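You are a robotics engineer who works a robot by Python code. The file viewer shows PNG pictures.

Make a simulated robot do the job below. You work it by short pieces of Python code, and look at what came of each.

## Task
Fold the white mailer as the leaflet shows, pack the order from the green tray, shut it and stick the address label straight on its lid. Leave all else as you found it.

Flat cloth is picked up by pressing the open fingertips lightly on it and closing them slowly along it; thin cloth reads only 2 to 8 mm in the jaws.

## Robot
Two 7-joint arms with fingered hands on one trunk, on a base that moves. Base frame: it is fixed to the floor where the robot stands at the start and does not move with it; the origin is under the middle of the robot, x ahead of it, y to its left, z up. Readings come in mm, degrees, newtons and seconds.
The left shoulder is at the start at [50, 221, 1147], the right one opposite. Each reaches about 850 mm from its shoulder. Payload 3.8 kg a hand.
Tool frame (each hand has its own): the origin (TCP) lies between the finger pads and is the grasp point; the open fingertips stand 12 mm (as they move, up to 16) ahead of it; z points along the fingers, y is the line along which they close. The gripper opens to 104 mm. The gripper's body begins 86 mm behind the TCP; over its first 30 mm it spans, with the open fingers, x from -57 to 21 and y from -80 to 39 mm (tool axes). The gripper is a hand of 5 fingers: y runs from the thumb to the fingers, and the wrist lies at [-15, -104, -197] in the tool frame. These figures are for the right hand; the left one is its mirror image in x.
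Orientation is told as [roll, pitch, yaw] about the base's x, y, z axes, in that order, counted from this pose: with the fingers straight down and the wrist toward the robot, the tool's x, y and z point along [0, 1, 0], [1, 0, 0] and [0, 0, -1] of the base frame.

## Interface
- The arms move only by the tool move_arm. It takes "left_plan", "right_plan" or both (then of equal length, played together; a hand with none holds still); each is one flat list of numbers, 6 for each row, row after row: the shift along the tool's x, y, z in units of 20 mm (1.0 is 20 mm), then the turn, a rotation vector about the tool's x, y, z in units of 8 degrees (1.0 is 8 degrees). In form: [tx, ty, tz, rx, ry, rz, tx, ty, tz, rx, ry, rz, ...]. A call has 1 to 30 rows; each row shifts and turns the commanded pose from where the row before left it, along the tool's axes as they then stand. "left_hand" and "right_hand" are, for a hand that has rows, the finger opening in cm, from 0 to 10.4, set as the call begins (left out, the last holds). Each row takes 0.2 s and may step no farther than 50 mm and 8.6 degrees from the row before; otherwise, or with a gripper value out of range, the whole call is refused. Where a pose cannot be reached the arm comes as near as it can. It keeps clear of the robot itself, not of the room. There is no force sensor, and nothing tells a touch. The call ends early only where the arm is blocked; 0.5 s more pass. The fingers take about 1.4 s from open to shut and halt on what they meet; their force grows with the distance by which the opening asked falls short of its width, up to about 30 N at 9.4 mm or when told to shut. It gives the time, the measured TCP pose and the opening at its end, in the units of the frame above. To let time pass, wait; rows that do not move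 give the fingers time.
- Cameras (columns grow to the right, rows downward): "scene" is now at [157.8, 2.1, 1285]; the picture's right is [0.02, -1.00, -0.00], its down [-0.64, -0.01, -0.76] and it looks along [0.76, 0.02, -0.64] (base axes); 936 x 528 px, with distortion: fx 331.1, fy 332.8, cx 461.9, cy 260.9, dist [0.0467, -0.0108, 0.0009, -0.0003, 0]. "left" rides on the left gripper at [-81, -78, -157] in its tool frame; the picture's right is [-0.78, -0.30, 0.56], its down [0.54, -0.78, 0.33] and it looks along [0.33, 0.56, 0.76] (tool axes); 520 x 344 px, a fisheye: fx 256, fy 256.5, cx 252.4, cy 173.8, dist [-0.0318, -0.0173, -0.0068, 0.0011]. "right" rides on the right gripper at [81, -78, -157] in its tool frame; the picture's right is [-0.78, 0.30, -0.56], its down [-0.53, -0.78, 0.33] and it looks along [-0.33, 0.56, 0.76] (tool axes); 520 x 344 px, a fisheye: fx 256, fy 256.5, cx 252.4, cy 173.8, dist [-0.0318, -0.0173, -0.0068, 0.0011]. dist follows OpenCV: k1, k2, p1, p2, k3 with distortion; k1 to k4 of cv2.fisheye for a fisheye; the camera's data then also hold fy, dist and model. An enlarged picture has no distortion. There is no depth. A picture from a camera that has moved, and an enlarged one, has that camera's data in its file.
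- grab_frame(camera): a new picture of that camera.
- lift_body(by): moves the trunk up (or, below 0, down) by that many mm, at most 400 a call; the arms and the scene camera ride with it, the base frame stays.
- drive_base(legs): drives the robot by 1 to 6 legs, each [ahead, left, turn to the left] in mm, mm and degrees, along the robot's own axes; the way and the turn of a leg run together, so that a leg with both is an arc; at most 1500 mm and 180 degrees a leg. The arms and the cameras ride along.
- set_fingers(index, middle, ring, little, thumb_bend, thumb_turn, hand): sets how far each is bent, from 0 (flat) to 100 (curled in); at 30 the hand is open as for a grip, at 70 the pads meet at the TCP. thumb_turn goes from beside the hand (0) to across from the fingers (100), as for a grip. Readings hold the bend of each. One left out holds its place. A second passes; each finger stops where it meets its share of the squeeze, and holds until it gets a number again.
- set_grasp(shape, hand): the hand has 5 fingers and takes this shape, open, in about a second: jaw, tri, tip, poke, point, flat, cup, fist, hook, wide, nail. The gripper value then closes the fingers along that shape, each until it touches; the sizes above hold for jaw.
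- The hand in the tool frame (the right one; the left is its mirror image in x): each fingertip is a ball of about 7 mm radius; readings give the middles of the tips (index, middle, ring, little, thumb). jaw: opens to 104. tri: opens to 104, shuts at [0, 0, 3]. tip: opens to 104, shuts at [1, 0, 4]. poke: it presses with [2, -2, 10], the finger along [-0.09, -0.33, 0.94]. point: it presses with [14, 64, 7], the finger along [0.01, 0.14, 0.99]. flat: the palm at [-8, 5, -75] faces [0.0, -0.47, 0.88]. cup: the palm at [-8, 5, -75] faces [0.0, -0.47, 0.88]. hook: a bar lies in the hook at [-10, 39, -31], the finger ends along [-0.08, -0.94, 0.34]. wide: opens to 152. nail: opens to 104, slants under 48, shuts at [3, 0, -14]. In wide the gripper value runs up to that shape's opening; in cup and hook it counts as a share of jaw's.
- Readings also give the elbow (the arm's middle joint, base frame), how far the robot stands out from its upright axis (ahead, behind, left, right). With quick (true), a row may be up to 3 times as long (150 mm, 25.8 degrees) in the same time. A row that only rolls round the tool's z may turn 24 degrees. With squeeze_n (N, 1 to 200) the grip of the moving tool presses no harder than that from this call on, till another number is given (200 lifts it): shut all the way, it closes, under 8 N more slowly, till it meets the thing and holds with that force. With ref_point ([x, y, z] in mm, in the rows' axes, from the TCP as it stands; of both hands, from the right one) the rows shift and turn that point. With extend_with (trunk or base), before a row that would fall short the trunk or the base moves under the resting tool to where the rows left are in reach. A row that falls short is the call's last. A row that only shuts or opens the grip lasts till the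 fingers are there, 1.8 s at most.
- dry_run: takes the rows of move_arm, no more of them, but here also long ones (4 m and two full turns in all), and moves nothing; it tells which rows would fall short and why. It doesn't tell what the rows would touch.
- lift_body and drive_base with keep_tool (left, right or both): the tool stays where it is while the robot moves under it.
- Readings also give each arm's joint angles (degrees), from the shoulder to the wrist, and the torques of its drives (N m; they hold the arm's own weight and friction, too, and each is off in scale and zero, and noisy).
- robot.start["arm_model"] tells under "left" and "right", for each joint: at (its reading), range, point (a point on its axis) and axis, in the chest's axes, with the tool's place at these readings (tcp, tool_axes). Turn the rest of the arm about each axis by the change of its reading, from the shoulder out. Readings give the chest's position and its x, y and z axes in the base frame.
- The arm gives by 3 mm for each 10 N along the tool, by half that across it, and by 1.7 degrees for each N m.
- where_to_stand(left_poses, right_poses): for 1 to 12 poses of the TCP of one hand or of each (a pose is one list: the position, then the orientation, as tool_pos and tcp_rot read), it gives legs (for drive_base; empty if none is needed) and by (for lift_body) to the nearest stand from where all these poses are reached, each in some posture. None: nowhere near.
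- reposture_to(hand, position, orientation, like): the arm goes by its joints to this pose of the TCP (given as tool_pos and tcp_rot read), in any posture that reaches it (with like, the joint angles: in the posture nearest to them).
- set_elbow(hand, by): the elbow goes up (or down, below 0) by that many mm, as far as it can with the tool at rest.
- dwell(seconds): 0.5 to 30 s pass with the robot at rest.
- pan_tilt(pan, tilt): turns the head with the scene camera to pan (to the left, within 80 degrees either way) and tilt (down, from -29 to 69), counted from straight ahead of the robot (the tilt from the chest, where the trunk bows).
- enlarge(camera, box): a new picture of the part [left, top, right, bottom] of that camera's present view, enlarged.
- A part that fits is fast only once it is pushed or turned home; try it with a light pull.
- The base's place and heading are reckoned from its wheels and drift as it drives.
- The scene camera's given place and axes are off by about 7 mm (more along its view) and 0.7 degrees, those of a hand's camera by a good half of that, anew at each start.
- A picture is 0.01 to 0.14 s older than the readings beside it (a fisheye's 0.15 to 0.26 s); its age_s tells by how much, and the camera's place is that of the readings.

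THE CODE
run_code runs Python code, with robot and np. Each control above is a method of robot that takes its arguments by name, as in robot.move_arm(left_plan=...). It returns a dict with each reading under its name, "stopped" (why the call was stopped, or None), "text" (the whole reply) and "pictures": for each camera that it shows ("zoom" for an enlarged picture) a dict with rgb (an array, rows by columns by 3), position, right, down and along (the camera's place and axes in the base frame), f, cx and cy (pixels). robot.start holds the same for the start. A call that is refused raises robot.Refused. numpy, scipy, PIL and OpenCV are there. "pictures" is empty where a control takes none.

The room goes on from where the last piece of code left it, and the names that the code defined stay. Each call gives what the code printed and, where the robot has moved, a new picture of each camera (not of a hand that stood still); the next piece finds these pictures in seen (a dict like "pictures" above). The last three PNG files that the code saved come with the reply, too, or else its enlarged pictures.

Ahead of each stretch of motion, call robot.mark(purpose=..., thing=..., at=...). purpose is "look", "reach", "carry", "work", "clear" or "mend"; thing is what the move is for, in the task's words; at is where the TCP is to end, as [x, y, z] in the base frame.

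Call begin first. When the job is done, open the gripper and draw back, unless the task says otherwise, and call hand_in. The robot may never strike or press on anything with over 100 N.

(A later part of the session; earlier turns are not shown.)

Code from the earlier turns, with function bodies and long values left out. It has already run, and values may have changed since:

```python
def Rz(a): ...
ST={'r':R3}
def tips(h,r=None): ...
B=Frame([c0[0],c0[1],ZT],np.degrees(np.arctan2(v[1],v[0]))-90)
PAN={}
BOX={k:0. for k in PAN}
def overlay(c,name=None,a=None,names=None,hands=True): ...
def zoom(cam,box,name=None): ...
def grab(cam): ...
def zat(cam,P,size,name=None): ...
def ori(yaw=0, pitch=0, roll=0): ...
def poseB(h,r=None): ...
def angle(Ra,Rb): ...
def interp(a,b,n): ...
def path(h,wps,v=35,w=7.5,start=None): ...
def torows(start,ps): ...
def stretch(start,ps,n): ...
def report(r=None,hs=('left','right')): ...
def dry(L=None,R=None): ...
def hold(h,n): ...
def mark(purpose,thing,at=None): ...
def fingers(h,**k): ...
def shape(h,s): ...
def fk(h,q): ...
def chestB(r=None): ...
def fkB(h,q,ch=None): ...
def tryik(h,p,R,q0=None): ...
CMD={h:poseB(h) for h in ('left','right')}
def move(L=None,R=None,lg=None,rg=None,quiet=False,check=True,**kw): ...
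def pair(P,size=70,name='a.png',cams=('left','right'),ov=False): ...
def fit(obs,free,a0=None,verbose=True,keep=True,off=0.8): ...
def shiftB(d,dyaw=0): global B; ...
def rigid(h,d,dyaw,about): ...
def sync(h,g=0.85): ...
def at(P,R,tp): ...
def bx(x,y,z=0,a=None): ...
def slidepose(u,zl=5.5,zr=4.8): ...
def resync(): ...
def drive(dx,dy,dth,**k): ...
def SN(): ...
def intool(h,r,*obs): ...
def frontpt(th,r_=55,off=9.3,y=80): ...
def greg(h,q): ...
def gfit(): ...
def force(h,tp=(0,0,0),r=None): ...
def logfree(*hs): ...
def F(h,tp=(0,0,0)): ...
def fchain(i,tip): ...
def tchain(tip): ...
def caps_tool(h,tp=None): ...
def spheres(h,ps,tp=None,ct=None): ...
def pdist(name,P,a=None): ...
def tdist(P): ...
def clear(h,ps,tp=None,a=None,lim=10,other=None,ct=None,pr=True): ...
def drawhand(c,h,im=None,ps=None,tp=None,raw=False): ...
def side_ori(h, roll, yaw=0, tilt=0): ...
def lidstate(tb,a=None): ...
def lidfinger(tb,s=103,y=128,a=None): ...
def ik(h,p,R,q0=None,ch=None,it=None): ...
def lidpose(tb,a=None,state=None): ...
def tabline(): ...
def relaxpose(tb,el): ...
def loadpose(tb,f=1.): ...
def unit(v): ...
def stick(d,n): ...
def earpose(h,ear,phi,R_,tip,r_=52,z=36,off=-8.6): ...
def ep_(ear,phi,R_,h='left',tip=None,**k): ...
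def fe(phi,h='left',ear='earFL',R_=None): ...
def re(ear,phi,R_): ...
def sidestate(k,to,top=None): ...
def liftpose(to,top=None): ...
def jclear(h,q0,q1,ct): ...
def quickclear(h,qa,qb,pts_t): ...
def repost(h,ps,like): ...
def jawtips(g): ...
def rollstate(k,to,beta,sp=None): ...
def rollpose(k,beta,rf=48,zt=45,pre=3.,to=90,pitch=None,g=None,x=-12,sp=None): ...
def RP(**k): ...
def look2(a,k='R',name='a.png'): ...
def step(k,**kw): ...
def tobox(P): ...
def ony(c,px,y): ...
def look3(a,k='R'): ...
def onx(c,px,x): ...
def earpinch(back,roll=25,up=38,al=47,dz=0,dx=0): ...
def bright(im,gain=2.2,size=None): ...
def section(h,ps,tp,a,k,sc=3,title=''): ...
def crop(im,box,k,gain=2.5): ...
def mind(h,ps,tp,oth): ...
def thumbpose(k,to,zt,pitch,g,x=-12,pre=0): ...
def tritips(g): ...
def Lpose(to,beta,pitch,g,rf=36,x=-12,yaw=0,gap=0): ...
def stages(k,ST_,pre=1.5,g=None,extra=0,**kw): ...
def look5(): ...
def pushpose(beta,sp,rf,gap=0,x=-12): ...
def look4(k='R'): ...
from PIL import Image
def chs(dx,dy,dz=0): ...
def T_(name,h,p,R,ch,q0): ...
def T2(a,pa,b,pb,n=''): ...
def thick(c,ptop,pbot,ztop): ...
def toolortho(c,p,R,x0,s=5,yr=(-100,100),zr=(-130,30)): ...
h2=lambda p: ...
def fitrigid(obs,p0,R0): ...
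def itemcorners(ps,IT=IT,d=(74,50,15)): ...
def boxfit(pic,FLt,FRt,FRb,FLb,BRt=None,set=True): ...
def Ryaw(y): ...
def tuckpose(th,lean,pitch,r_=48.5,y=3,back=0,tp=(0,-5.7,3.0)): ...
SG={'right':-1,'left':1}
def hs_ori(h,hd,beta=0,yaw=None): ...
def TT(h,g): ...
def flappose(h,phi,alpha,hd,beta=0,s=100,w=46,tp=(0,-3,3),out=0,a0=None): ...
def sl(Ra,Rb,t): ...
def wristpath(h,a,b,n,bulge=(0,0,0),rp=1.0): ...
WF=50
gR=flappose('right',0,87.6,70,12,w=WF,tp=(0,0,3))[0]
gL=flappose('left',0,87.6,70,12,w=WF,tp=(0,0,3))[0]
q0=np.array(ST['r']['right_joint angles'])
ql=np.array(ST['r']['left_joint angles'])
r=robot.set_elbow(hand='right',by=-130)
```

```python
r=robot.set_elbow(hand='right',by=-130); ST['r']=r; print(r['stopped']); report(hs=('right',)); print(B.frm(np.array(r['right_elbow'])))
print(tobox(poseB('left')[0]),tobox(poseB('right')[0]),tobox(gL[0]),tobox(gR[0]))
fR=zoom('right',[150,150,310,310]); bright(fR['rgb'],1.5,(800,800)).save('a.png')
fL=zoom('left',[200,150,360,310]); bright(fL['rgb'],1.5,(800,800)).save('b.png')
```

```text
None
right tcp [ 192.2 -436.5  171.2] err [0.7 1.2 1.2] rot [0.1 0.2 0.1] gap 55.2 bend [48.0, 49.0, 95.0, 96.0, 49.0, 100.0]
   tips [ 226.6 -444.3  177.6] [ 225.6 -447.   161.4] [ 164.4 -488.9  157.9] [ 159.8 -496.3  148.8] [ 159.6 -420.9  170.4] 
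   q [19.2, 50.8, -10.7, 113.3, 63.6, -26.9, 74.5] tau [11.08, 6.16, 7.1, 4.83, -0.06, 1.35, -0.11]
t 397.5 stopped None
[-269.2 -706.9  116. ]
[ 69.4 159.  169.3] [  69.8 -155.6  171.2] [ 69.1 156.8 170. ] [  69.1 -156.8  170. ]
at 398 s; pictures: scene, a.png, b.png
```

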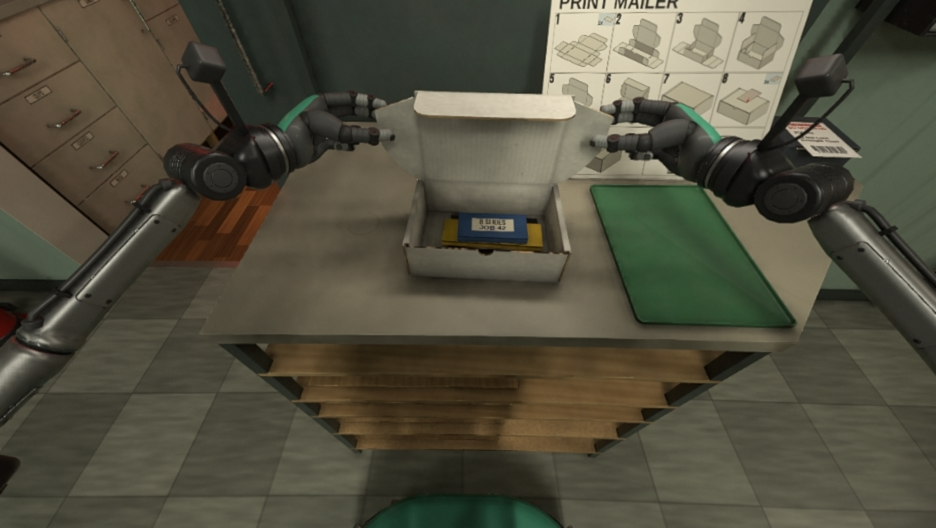

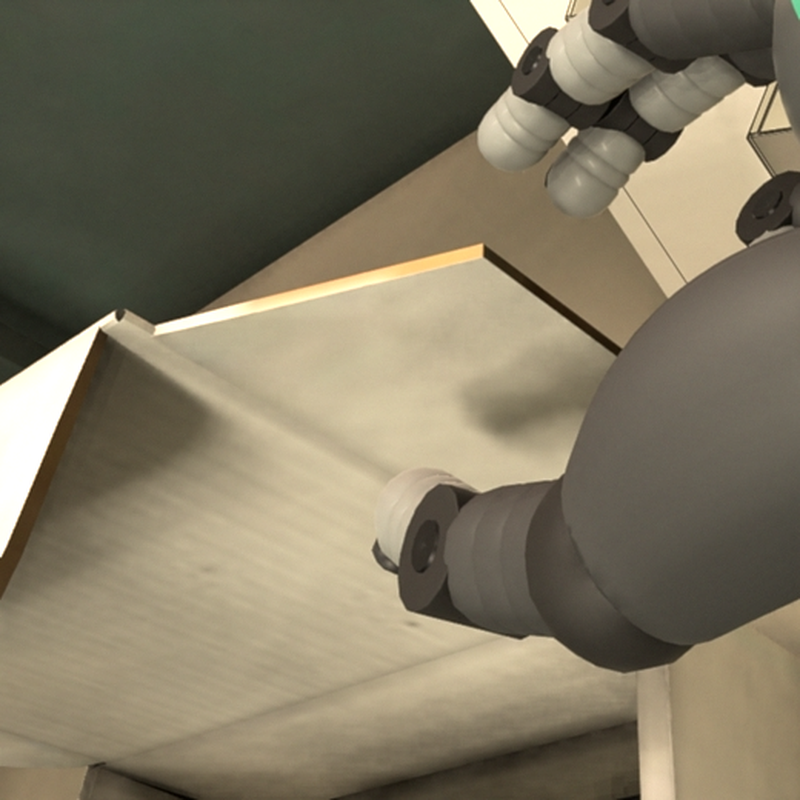

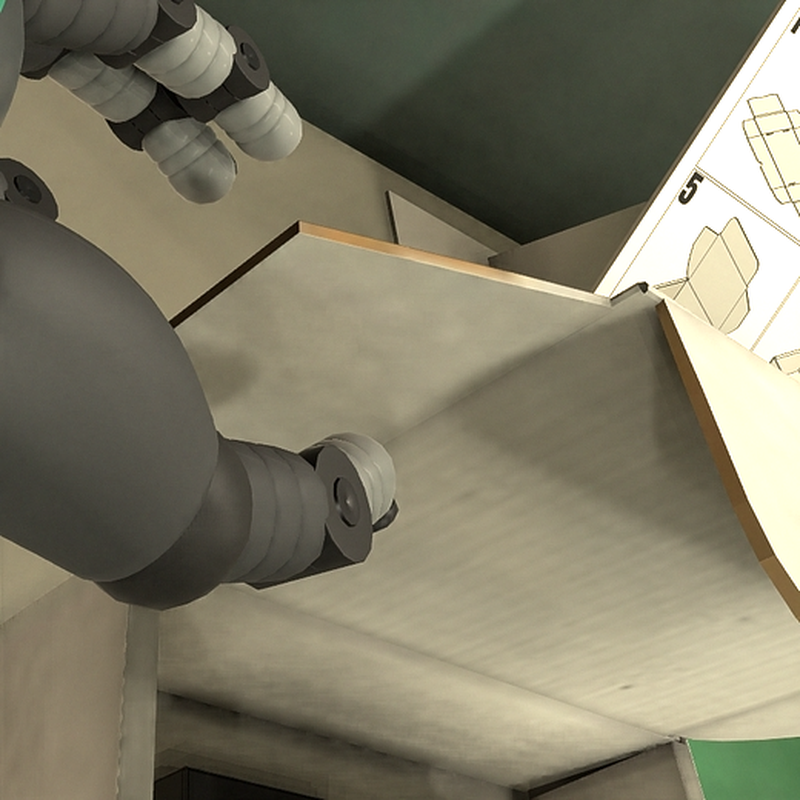

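```python
gL2=(gL[0]+np.array([0,-4.5,0.5]),gL[1]); gR2=(gR[0]+np.array([0,1.0,-0.5]),gR[1])
move([gL2]*4,[gR2]*4,lg=0,rg=0,squeeze_n=12)
def pinchpt(h):
    t=B.frm(tips(h)); return (0.5*(t[0]+t[1])+t[4])/2
for h in ('left','right'): print(h,ST['r'][h+'_fingertips'],tobox(pinchpt(h)).round(1),force(h))
lS=zoom('scene',[330,60,680,300],'a.png')
```

```text
left tcp [ 199.8 -126.7  171. ] err [0.8 2.1 0.5] rot [-0.   0.1  0.2] gap 22.7 bend [63.0, 62.0, 95.0, 96.0, 59.0, 100.0]
   tips [ 216.2 -126.2  178.1] [ 217.2 -122.8  161.9] [174.8 -71.7 157.7] [170.9 -64.1 148.6] [ 179.9 -136.1  170.5] 
   q [30.0, 43.6, -21.1, 109.1, 61.1, -29.5, 73.1] tau [11.58, 4.9, 6.65, 5.54, -0.01, 1.11, 0.0]
right tcp [ 192.5 -434.4  170.6] err [1.  2.3 1.1] rot [ 0.   0.1 -0. ] gap 24.7 bend [61.0, 62.0, 95.0, 96.0, 60.0, 100.0]
   tips [ 211.1 -436.3  177.5] [ 209.8 -439.2  161.2] [ 164.6 -486.8  157.3] [ 160.  -494.2  148.2] [ 172.9 -423.9  170.2] 
   q [19.1, 50.8, -10.8, 113.5, 63.0, -26.7, 74.9] tau [10.59, 6.12, 7.26, 5.19, 0.02, 1.37, -0.1]
t 398.8 stopped None
left [[-8.0, 15.6, 3.3], [8.5, 17.7, 3.8], [25.5, -6.0, -56.0], [36.2, -7.2, -62.4], [0.0, -21.9, 2.6]] [ 68.6 150.6 170.2] [-0.8  0.6  0.2]
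right [[7.8, 18.0, 3.5], [-8.8, 17.9, 3.8], [-25.3, -6.8, -54.9], [-36.0, -8.4, -61.4], [0.1, -22.1, 2.6]] [  69.2 -149.9  169.8] [-0.7 -0.4  0.3]
at 399 s; pictures: scene, right, left, a.png
```

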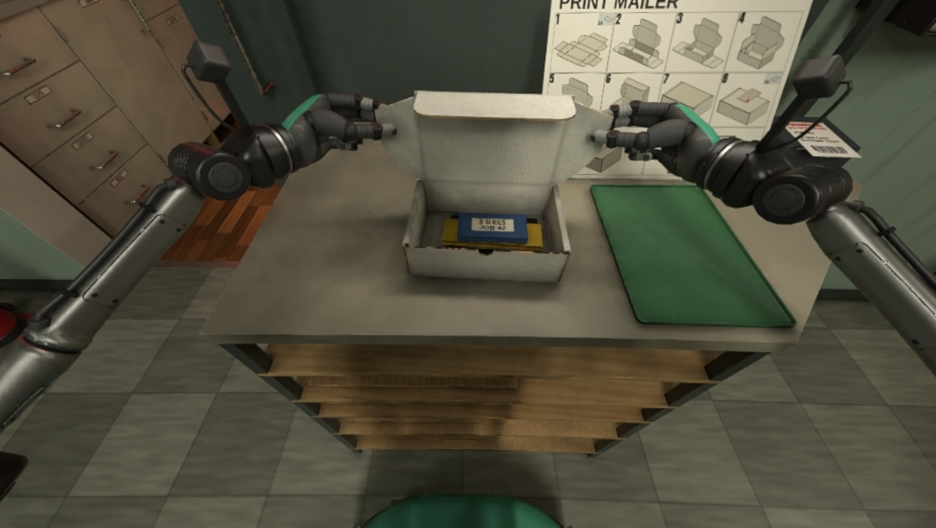

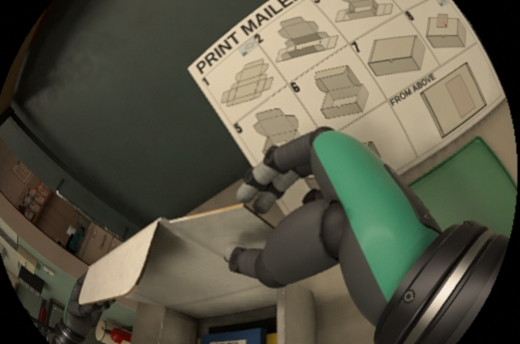

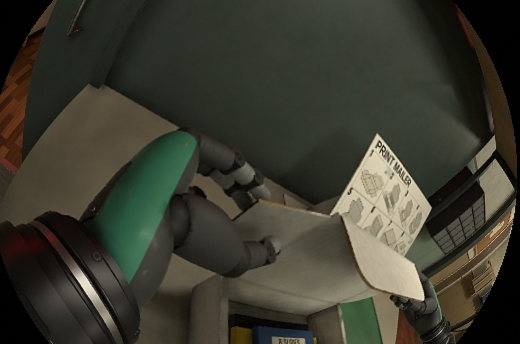

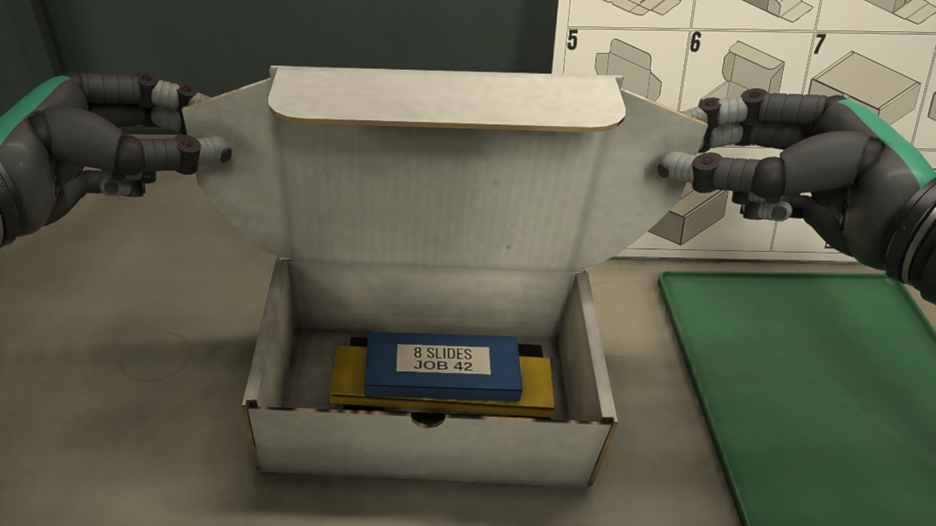

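```python
r=robot.dwell(seconds=0.6); ST['r']=r
for h in ('left','right'): print(h,r[h+'_finger_gap'],ST['r'][h+'_fingertips'],tobox(pinchpt(h)).round(1),force(h))
lS=zoom('scene',[330,60,680,300],'a.png')
```

```text
left 0.0 [[-8.2, 3.3, 4.4], [9.0, 5.6, 3.6], [25.9, -6.7, -58.9], [36.0, -8.8, -64.6], [-0.2, -9.6, 3.4]] [ 68.5 148.3 169.8] [ 1.5  0.4 -0.4]
right 0.0 [[9.3, 4.3, 4.1], [-9.0, 5.9, 4.8], [-24.8, -6.8, -57.5], [-36.3, -8.5, -64.8], [-0.1, -7.9, 3.7]] [  70.8 -148.8  170.1] [-0.7 -2.   0.4]
at 400 s; pictures: scene, right, left, a.png
```

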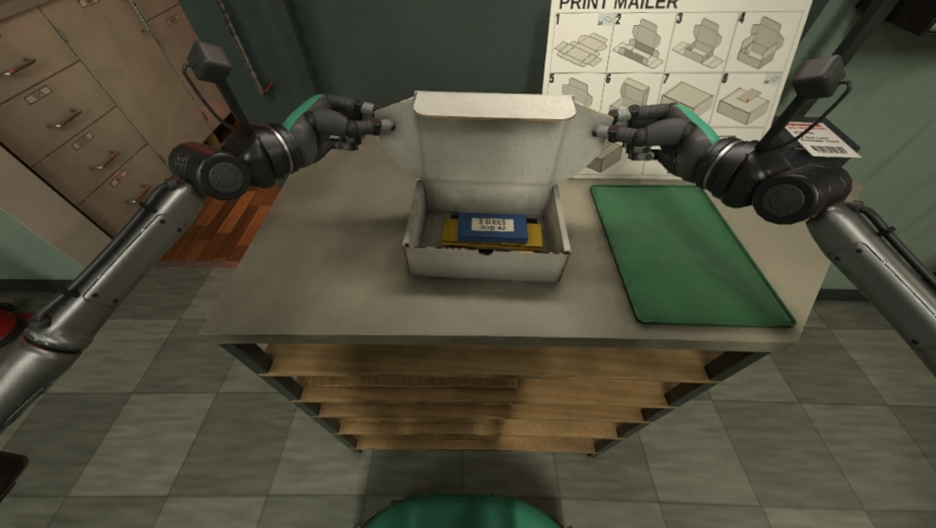

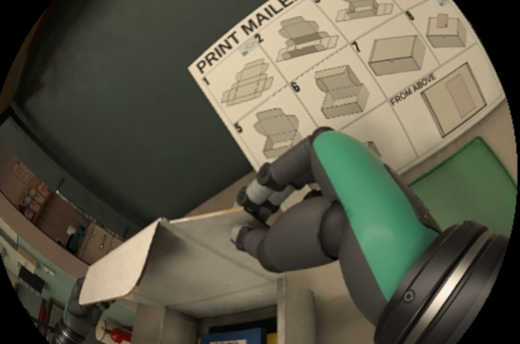

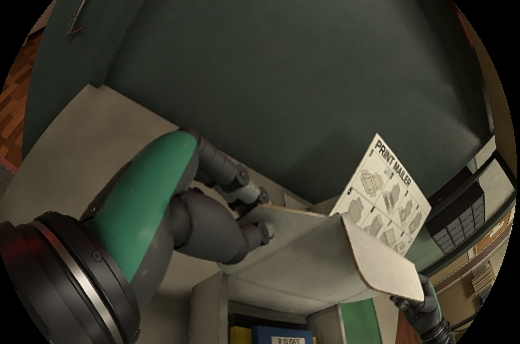

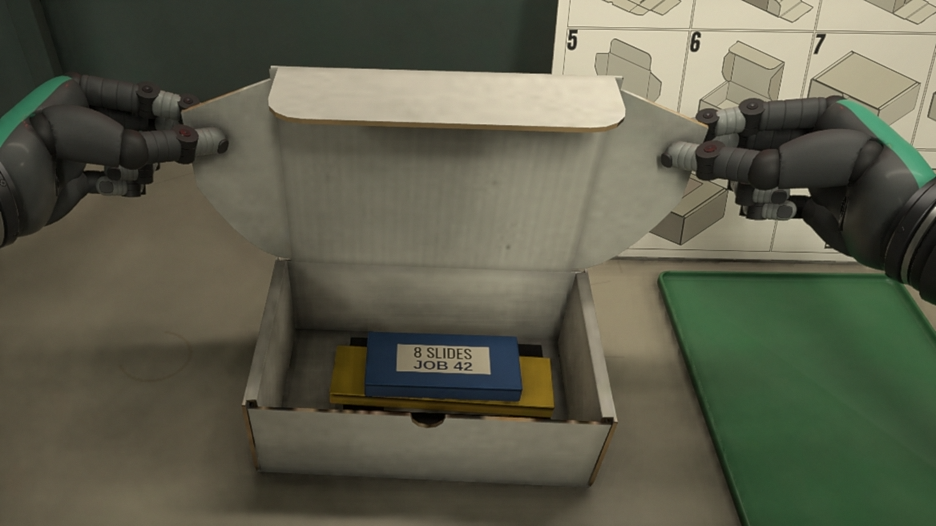

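```python
TPF={'left':(0,-2.6,3.7),'right':(0,-1.4,4.0)}; BIAS=np.array([0.8,1.8,0.6])
def FP(h,phi,al,hd,pre=0,w=44.5,beta=12,s=100.5):
    (p,R),a=flappose(h,phi,al,hd,beta,s=s,w=w,tp=TPF[h])
    return (p-BIAS+Rz(BOX['yaw'])@np.array([0,-SG[h]*pre,0]),R)
FK=[(7,87,64,0.5),(16,87,58,1.5),(26,87,52,2.5),(36,87,46,3),(46,87,41,3),(56,87,36.5,3),(66,87,32.5,3),(76,87,28.5,3),(85,87,25,3),(93,87,22,3)]
print(FP('left',0,87.6,70)[0]-CMD['left'][0],FP('right',0,87.6,70)[0]-CMD['right'][0])
print(dry([FP('left',*t) for t in FK],[FP('right',*t) for t in FK]))
mark('work','side flaps of the lid (fold them in)',FP('right',*FK[-1])[0])
move([FP('left',*t) for t in FK[:6]],[FP('right',*t) for t in FK[:6]])
for h in ('left','right'): print(h,ST['r'][h+'_fingertips'],tobox(pinchpt(h)).round(1),force(h))
lS=zoom('scene',[330,60,680,300],'a.png')
```

```text
[ 1.3 -1.3 -0.5] [0.3 1.3 0.6]
every row is in reach
left fingertips at the last pose, as now bent (base frame): [[675.0, 760.0, 1028.0], [673.0, 765.0, 1010.0], [620.0, 803.0, 1007.0], [614.0, 808.0, 998.0], [663.0, 753.0, 1019.0]]
right fingertips at the last pose, as now bent (base frame): [[590.0, 573.0, 1029.0], [586.0, 571.0, 1011.0], [522.0, 587.0, 1008.0], [514.0, 588.0, 999.0], [587.0, 585.0, 1020.0]]
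left tcp [ 160.4 -148.3  169.2] err [1.1 3.5 1.1] rot [0.  0.2 0.4] gap 0.0 bend [70.0, 71.0, 100.0, 100.0, 69.0, 100.0]
   tips [ 167.3 -150.5  179.3] [ 164.5 -145.1  160.8] [ 101.7 -109.9  158.6] [  95.7 -105.2  147.8] [ 156.5 -157.4  169.6] 
   q [12.2, 11.2, -19.5, 129.8, -18.4, -55.1, 108.9] tau [7.7, -0.99, -0.72, 7.19, 0.29, 1.3, -0.14]
right tcp [ 153.7 -411.5  170.7] err [ 1.6 -0.5  2.5] rot [-0.1  0.2  0.1] gap 0.0 bend [70.0, 71.0, 100.0, 100.0, 69.0, 100.0]
   tips [ 161.2 -411.3  177.5] [ 157.5 -415.4  161.1] [  94.9 -448.7  159.8] [  88.9 -451.1  149.2] [ 152.1 -403.   169.8] 
   q [6.0, 11.5, -10.9, 134.8, -16.2, -54.5, 105.9] tau [7.89, -0.56, -0.02, 6.83, 0.21, 1.68, -0.11]
t 401.8 stopped None
left [[-11.3, 2.4, 4.5], [7.9, 5.0, 3.0], [25.1, -5.3, -66.1], [37.3, -5.2, -71.3], [-0.9, -9.7, 2.3]] [ 32.  127.5 169.8] [-1.3 -4.8 -0.8]
right [[8.0, 4.1, 4.7], [-9.2, 5.4, 2.9], [-25.3, -3.5, -65.6], [-37.0, -5.0, -69.5], [-0.1, -7.9, 3.7]] [  32.7 -128.2  169.6] [ 3.3  4.7 -0. ]
at 402 s; pictures: scene, right, left, a.png
```

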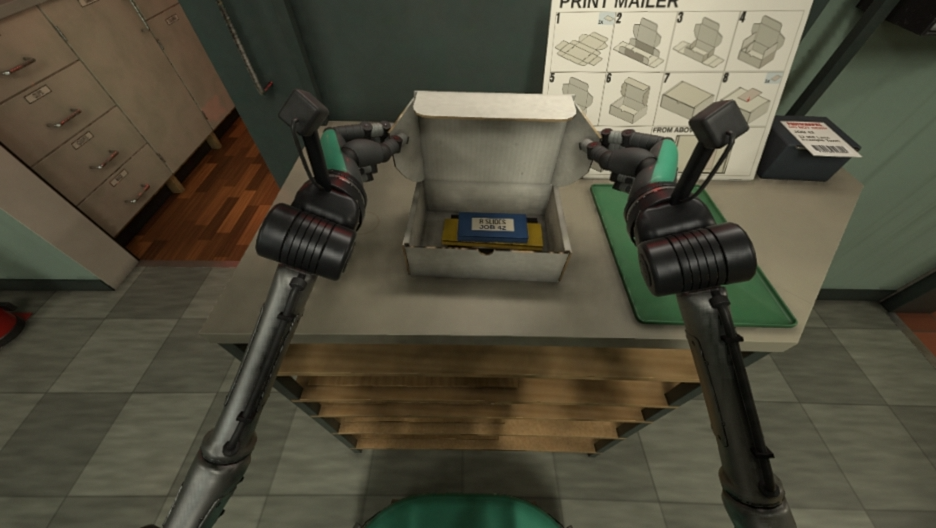

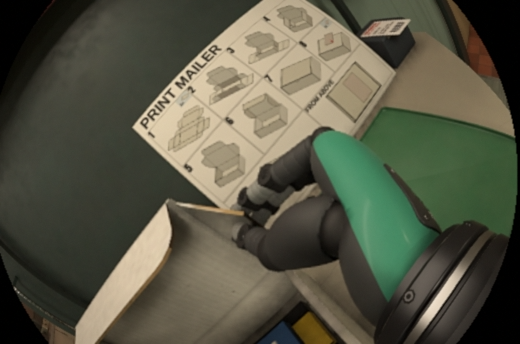

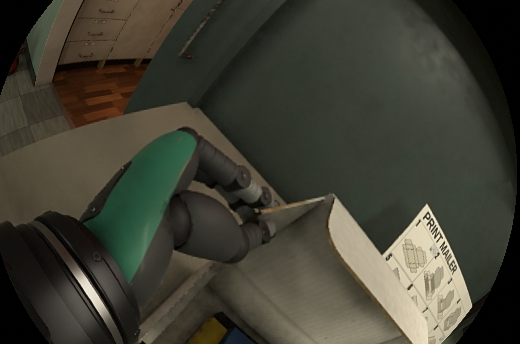

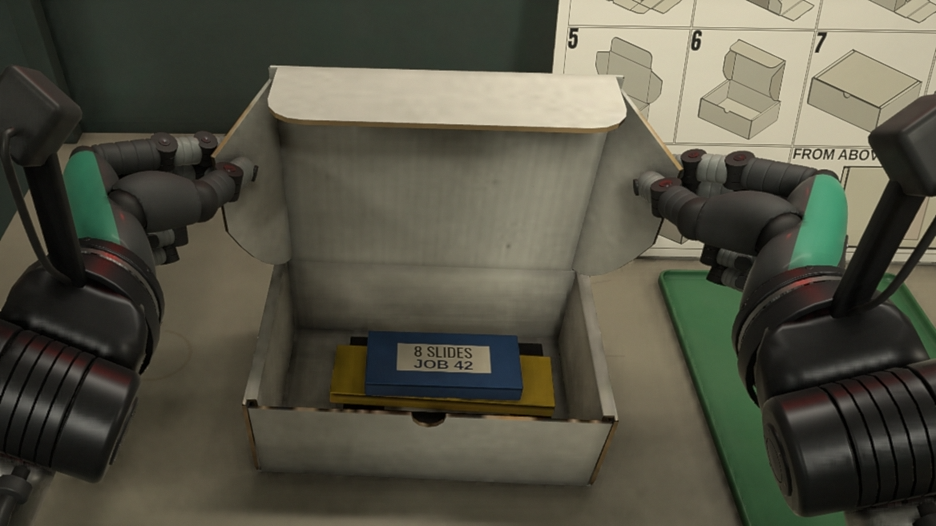

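```python
FK2=[(66,87,32.5,2.5),(76,87,29,2.5),(85,86.5,26,2.5),(92,85,24,2.5)]
move([FP('left',*t) for t in FK2],[FP('right',*t) for t in FK2])
for h in ('left','right'): print(h,ST['r'][h+'_fingertips'],tobox(pinchpt(h)).round(1),force(h))
lS=zoom('scene',[370,70,620,300],'a.png')
```

```text
left tcp [ 146.4 -171.7  166.7] err [-0.4  6.   0.8] rot [-0.3  0.1  0.9] gap 0.0 bend [69.0, 71.0, 100.0, 100.0, 69.0, 100.0]
   tips [ 154.6 -171.3  175.6] [ 149.2 -168.2  157.6] [  82.1 -147.   155.9] [  73.7 -144.4  145.1] [ 145.1 -182.   168. ] 
   q [14.2, 5.5, -32.0, 127.2, -44.4, -67.0, 122.8] tau [6.94, -4.2, -3.42, 6.39, 0.7, 1.96, -0.21]
right tcp [ 141.9 -387.   166.7] err [ 0.7 -2.7  0.7] rot [-0.1  0.1 -0.7] gap 0.0 bend [70.0, 71.0, 100.0, 100.0, 69.0, 100.0]
   tips [ 148.4 -389.5  173.6] [ 144.7 -391.7  157.1] [  76.1 -409.7  155.7] [  69.8 -410.6  145.1] [ 141.4 -377.2  166.8] 
   q [8.1, 5.0, -24.7, 132.4, -45.2, -65.4, 119.8] tau [7.62, -2.94, -3.24, 6.16, 0.64, 2.07, -0.36]
t 403.2 stopped None
left [[-10.2, 3.7, 5.3], [8.6, 4.4, 3.0], [24.9, -4.1, -65.0], [37.3, -5.2, -71.3], [-1.9, -9.9, 2.8]] [ 19.9 103.9 167.3] [-0.9 -9.2 -1. ]
right [[7.8, 4.8, 3.6], [-9.2, 5.4, 2.9], [-25.3, -3.5, -65.6], [-37.0, -5.0, -69.5], [0.8, -9.3, 3.1]] [  20.4 -104.2  166.1] [ 0.6  8.4 -0.8]
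at 403 s; pictures: scene, right, left, a.png
```

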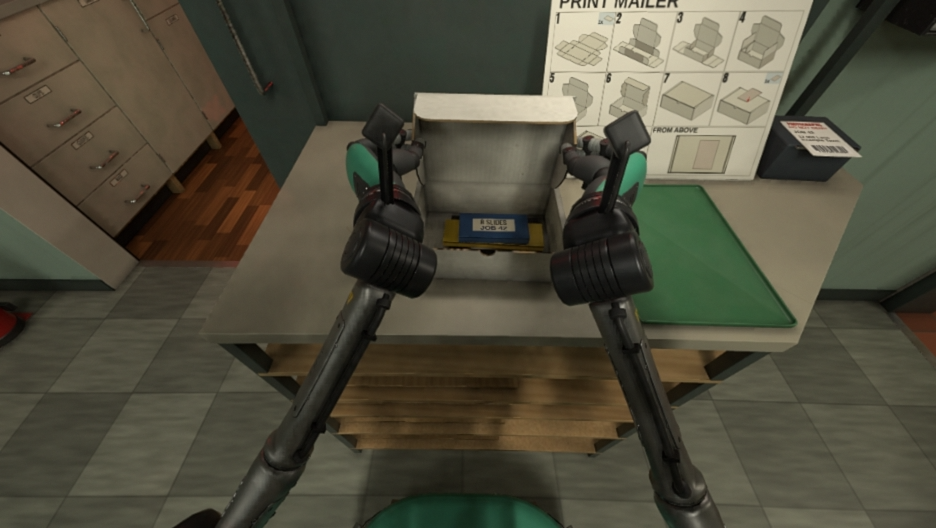

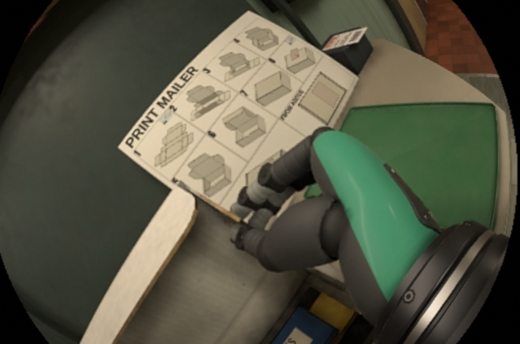

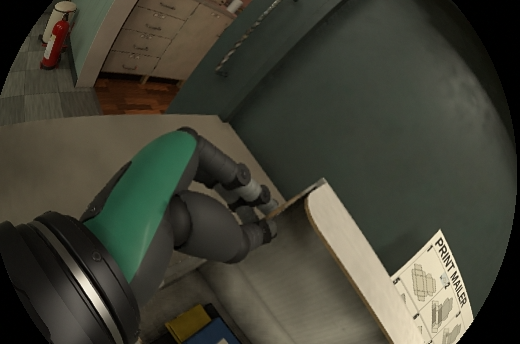

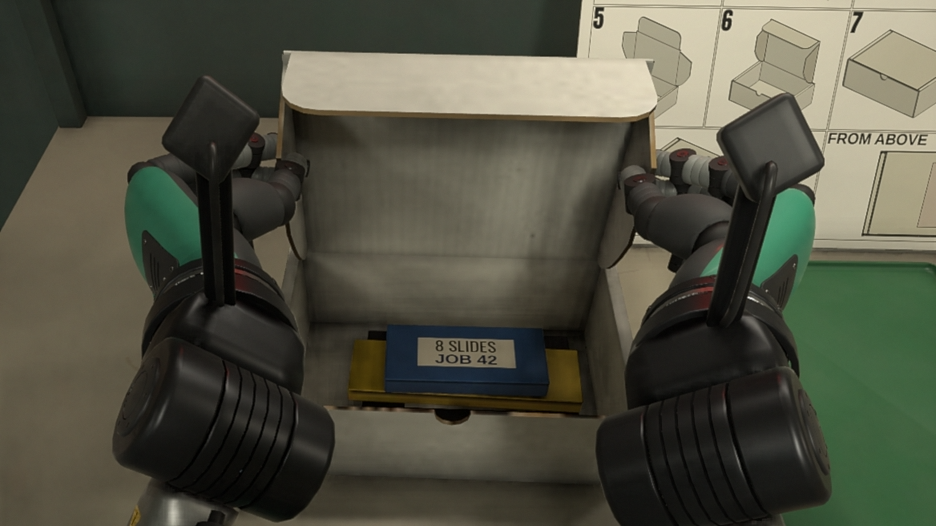

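```python
a=dict(BOX); a.update(lid=5.7,flapL=90,flapR=90)
z1=zoom('scene',[400,150,450,200]); z2=zoom('scene',[530,150,580,200])
overlay(lS,'a.png',a=a,hands=False)
A1=bright(z1['rgb'],1.8); A2=bright(z2['rgb'],1.8)
W_=Image.new('RGB',(A1.width*2,A1.height)); W_.paste(A1,(0,0)); W_.paste(A2,(A1.width,0)); W_.save('b.png')
```

```text
at 403 s; pictures: a.png, b.png
```

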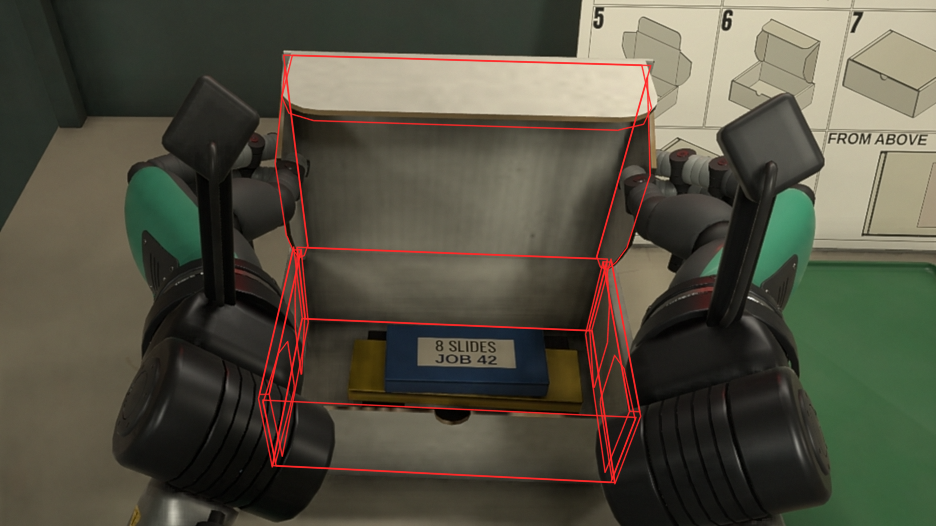

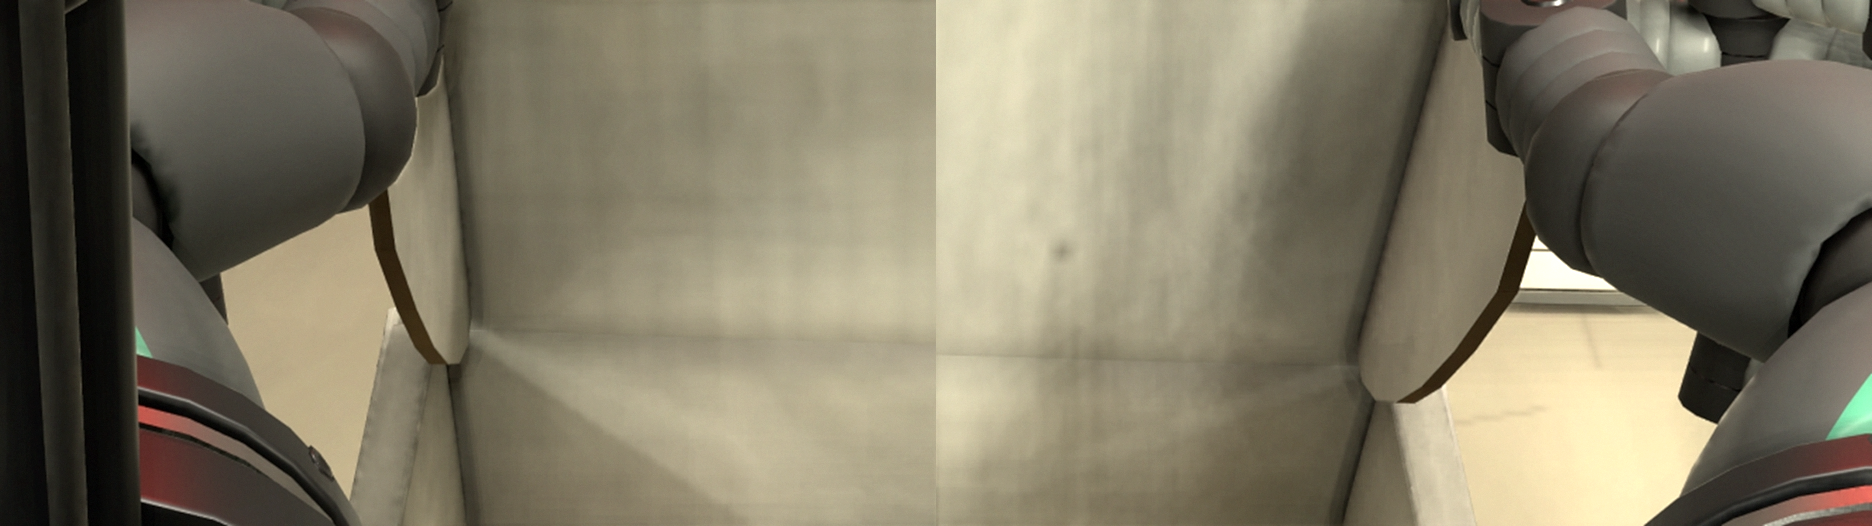

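```python
obs=[(lS,(284,52),'lid',(286,105.5),-1),(lS,(654,60),'lid',(286,-105.5),-1),(lS,(437,409),'front',(-142,11),0),(lS,(470,410),'front',(-142,-11),0)]
print(PAN['front'])
a=dict(BOX); a.update(lid=3,flapL=89,flapR=89)
a=fit(obs,['x','y','yaw','lid'],a0=a,keep=False)
if abs(a['yaw']-BOX['yaw'])<2: BOX.update(x=a['x'],y=a['y'],lid=a['lid'],flapL=89,flapR=89)
al0=180-BOX['back']-BOX['lid']; print(al0)
for h in ('left','right'): print(FP(h,92,al0,24,2.5)[0]-CMD[h][0])
```

```text
('base', (-73.5, 0), (0, 1, 0), [(-73.5, -112), (-141, -112), (-141, 112), (-73.5, 112)])
{'x': 124.4, 'y': -281.8, 'yaw': -0.5, 'lid': 3.8} res [0.1 0.2 1.2 1.1]
86.87731877831837
[ 1.4 -2.6  1.7]
[ 1.4 -2.6  1.7]
at 403 s; pictures: none, as the robot has not moved
```

```python
LK=[(92,84,24,4),(92,79,24,4.5),(92,73,24,4.5),(92,67,24,4.5),(91.5,61,24,4.5),(91,55,24,4),(90.5,49,24,4)]
mark('work','lid of the mailer (lower it with the flaps inside)',FP('right',*LK[-1])[0])
move([FP('left',*t) for t in LK[:4]],[FP('right',*t) for t in LK[:4]])
for h in ('left','right'): print(h,ST['r'][h+'_fingertips'],tobox(pinchpt(h)).round(1),force(h))
lS=zoom('scene',[370,70,620,300],'a.png')
z1=zoom('scene',[400,160,450,210]); z2=zoom('scene',[530,160,580,210])
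A1=bright(z1['rgb'],1.8); A2=bright(z2['rgb'],1.8)
W_=Image.new('RGB',(A1.width*2,A1.height)); W_.paste(A1,(0,0)); W_.paste(A2,(A1.width,0)); W_.save('b.png')
```

```text
left tcp [ 116.7 -176.7  149.3] err [-1.2  4.9  4.5] rot [-0.4 -0.6  1. ] gap 0.0 bend [68.0, 70.0, 100.0, 100.0, 68.0, 100.0]
   tips [ 125.7 -175.   159.1] [ 120.5 -173.2  140.7] [  52.5 -152.1  137.6] [  44.2 -149.6  126.7] [ 115.3 -187.   149.9] 
   q [11.2, 12.1, -37.4, 130.3, -48.3, -69.5, 130.8] tau [3.94, -1.82, -3.29, 4.56, 1.47, 1.48, -0.56]
right tcp [ 111.9 -385.9  149. ] err [-0.4 -1.8  4.1] rot [-0.1 -0.4 -0.9] gap 0.0 bend [68.0, 70.0, 100.0, 100.0, 69.0, 100.0]
   tips [ 120.3 -388.7  157.5] [ 117.  -390.9  139.5] [  46.1 -408.4  137.5] [  39.8 -409.3  126.8] [ 110.5 -376.6  149. ] 
   q [3.8, 12.5, -29.0, 135.7, -48.8, -67.6, 128.3] tau [5.15, -1.61, -2.39, 6.6, 0.76, 1.97, -0.4]
t 404.4 stopped None
left [[-11.1, 5.3, 5.4], [8.0, 4.8, 3.7], [24.9, -4.1, -65.0], [37.3, -5.2, -71.3], [-1.1, -9.9, 2.8]] [ -7.6 101.1 149.9] [  0.3 -10.6  -6.7]
right [[9.7, 5.7, 5.0], [-8.7, 6.5, 4.8], [-25.3, -3.5, -65.6], [-37.0, -5.0, -69.5], [0.5, -9.2, 2.1]] [  -7.4 -101.6  148.8] [-1.3  9.  -2.4]
at 404 s; pictures: scene, right, left, a.png, b.png
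```

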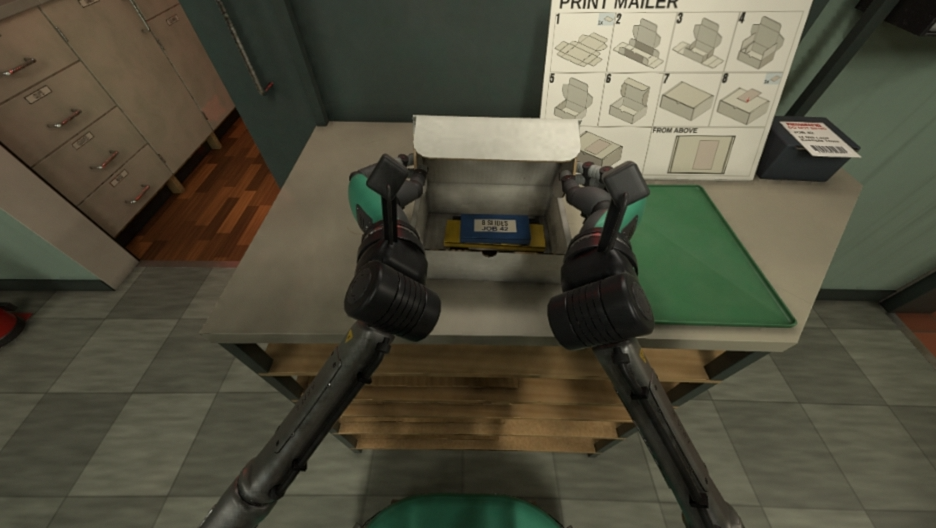

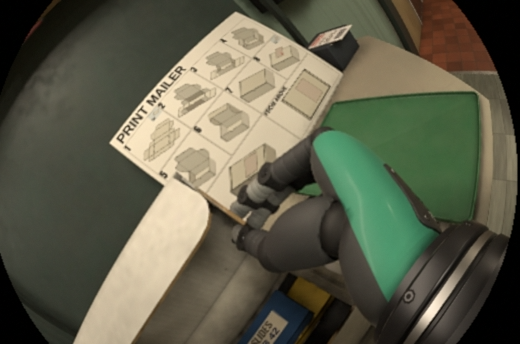

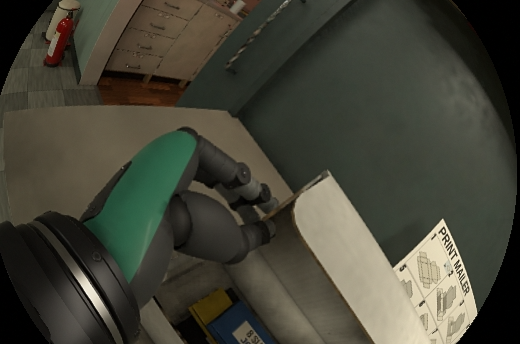

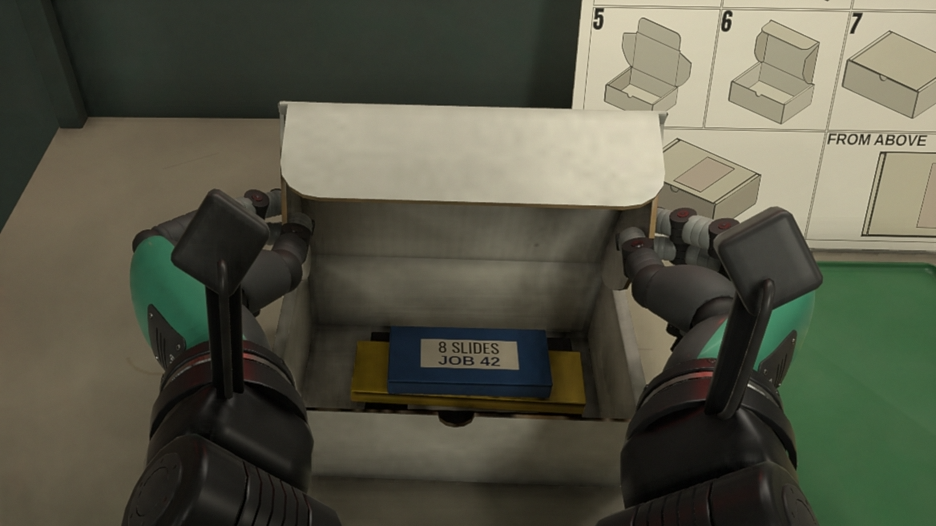

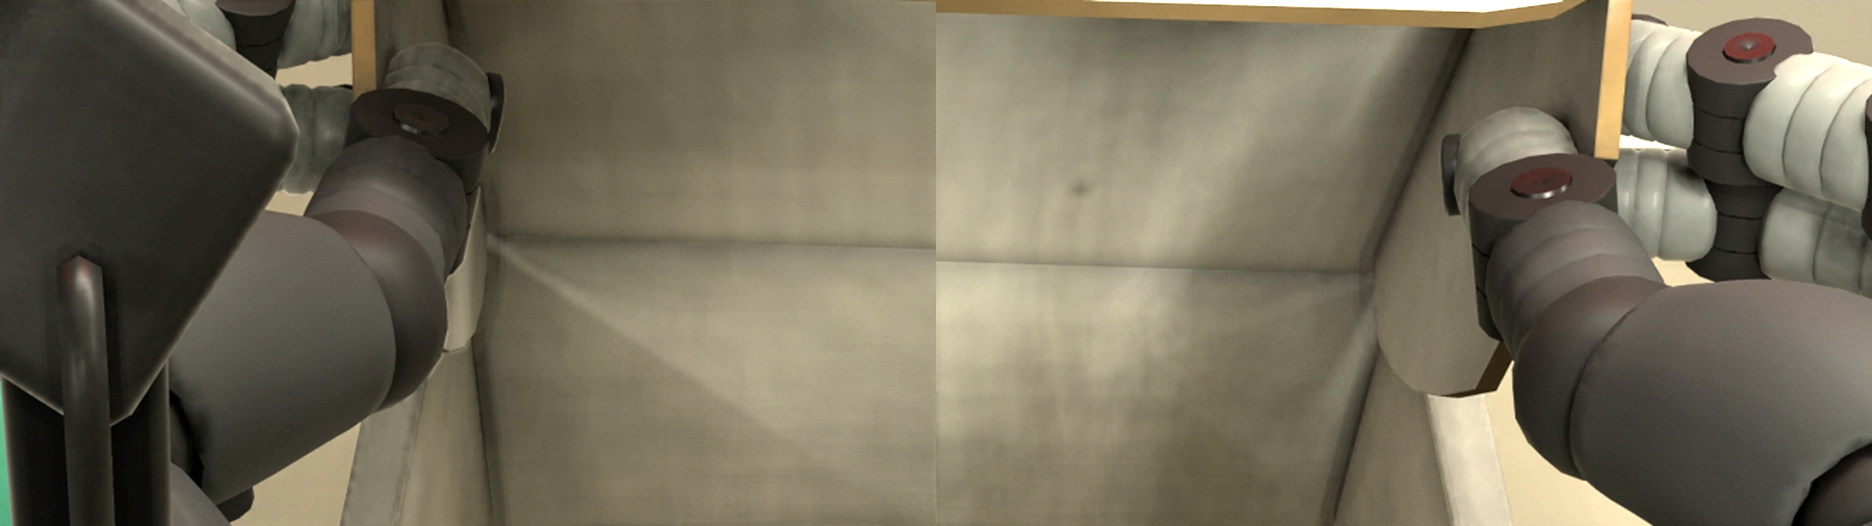

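```python
dz=np.array([0,0,-2.])
move([(lambda q:(q[0]+dz,q[1]))(FP('left',*t)) for t in LK[4:]],[(lambda q:(q[0]+dz,q[1]))(FP('right',*t)) for t in LK[4:]])
for h in ('left','right'): print(h,ST['r'][h+'_fingertips'],tobox(pinchpt(h)).round(1),force(h))
lS=zoom('scene',[370,100,620,300],'a.png')
fR=zoom('right',[150,150,400,344]); fL=zoom('left',[110,150,360,344])
A1=bright(fL['rgb'],1.9,(900,900)); A2=bright(fR['rgb'],1.9,(900,900))
W_=Image.new('RGB',(1800,900)); W_.paste(A1,(0,0)); W_.paste(A2,(900,0)); W_.save('b.png')
```

```text
left tcp [  97.2 -175.6  115.4] err [-1.5  4.   1.1] rot [-0.2 -0.1  0.7] gap 0.0 bend [67.0, 71.0, 100.0, 100.0, 69.0, 100.0]
   tips [ 104.3 -174.4  120.8] [ 100.7 -173.   106.8] [  33.  -150.6  104.3] [  24.6 -148.    93.5] [  96.5 -186.2  118.1] 
   q [5.7, 15.4, -39.0, 130.8, -52.4, -67.3, 136.3] tau [4.57, -2.26, -1.02, 5.66, 0.61, 1.39, -0.31]
right tcp [  91.8 -386.5  118.5] err [-1.1 -1.1  4.1] rot [ 0.1 -0.5 -0.6] gap 0.0 bend [68.0, 70.0, 100.0, 100.0, 69.0, 100.0]
   tips [ 100.3 -389.2  127. ] [  97.  -391.5  109. ] [  26.2 -409.3  106.8] [  19.9 -410.2   96.1] [  90.7 -377.3  117.3] 
   q [-3.1, 14.8, -29.8, 136.1, -53.8, -63.8, 134.4] tau [3.95, -0.78, -1.6, 5.7, 0.37, 1.65, -0.37]
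t 405.5 stopped None
left [[-6.5, 4.0, 4.8], [8.0, 3.8, 3.9], [24.9, -4.1, -65.0], [37.3, -5.2, -71.3], [-3.4, -10.0, 3.2]] [-27.3 101.2 115.9] [ 3.  -7.4 -4.5]
right [[9.7, 5.7, 5.0], [-8.7, 6.5, 4.8], [-25.3, -3.5, -65.6], [-37.0, -5.0, -69.5], [-0.7, -9.0, 2.6]] [ -27.3 -102.7  117.7] [ 1.5  6.9 -3.5]
at 406 s; pictures: scene, right, left, a.png, b.png
```

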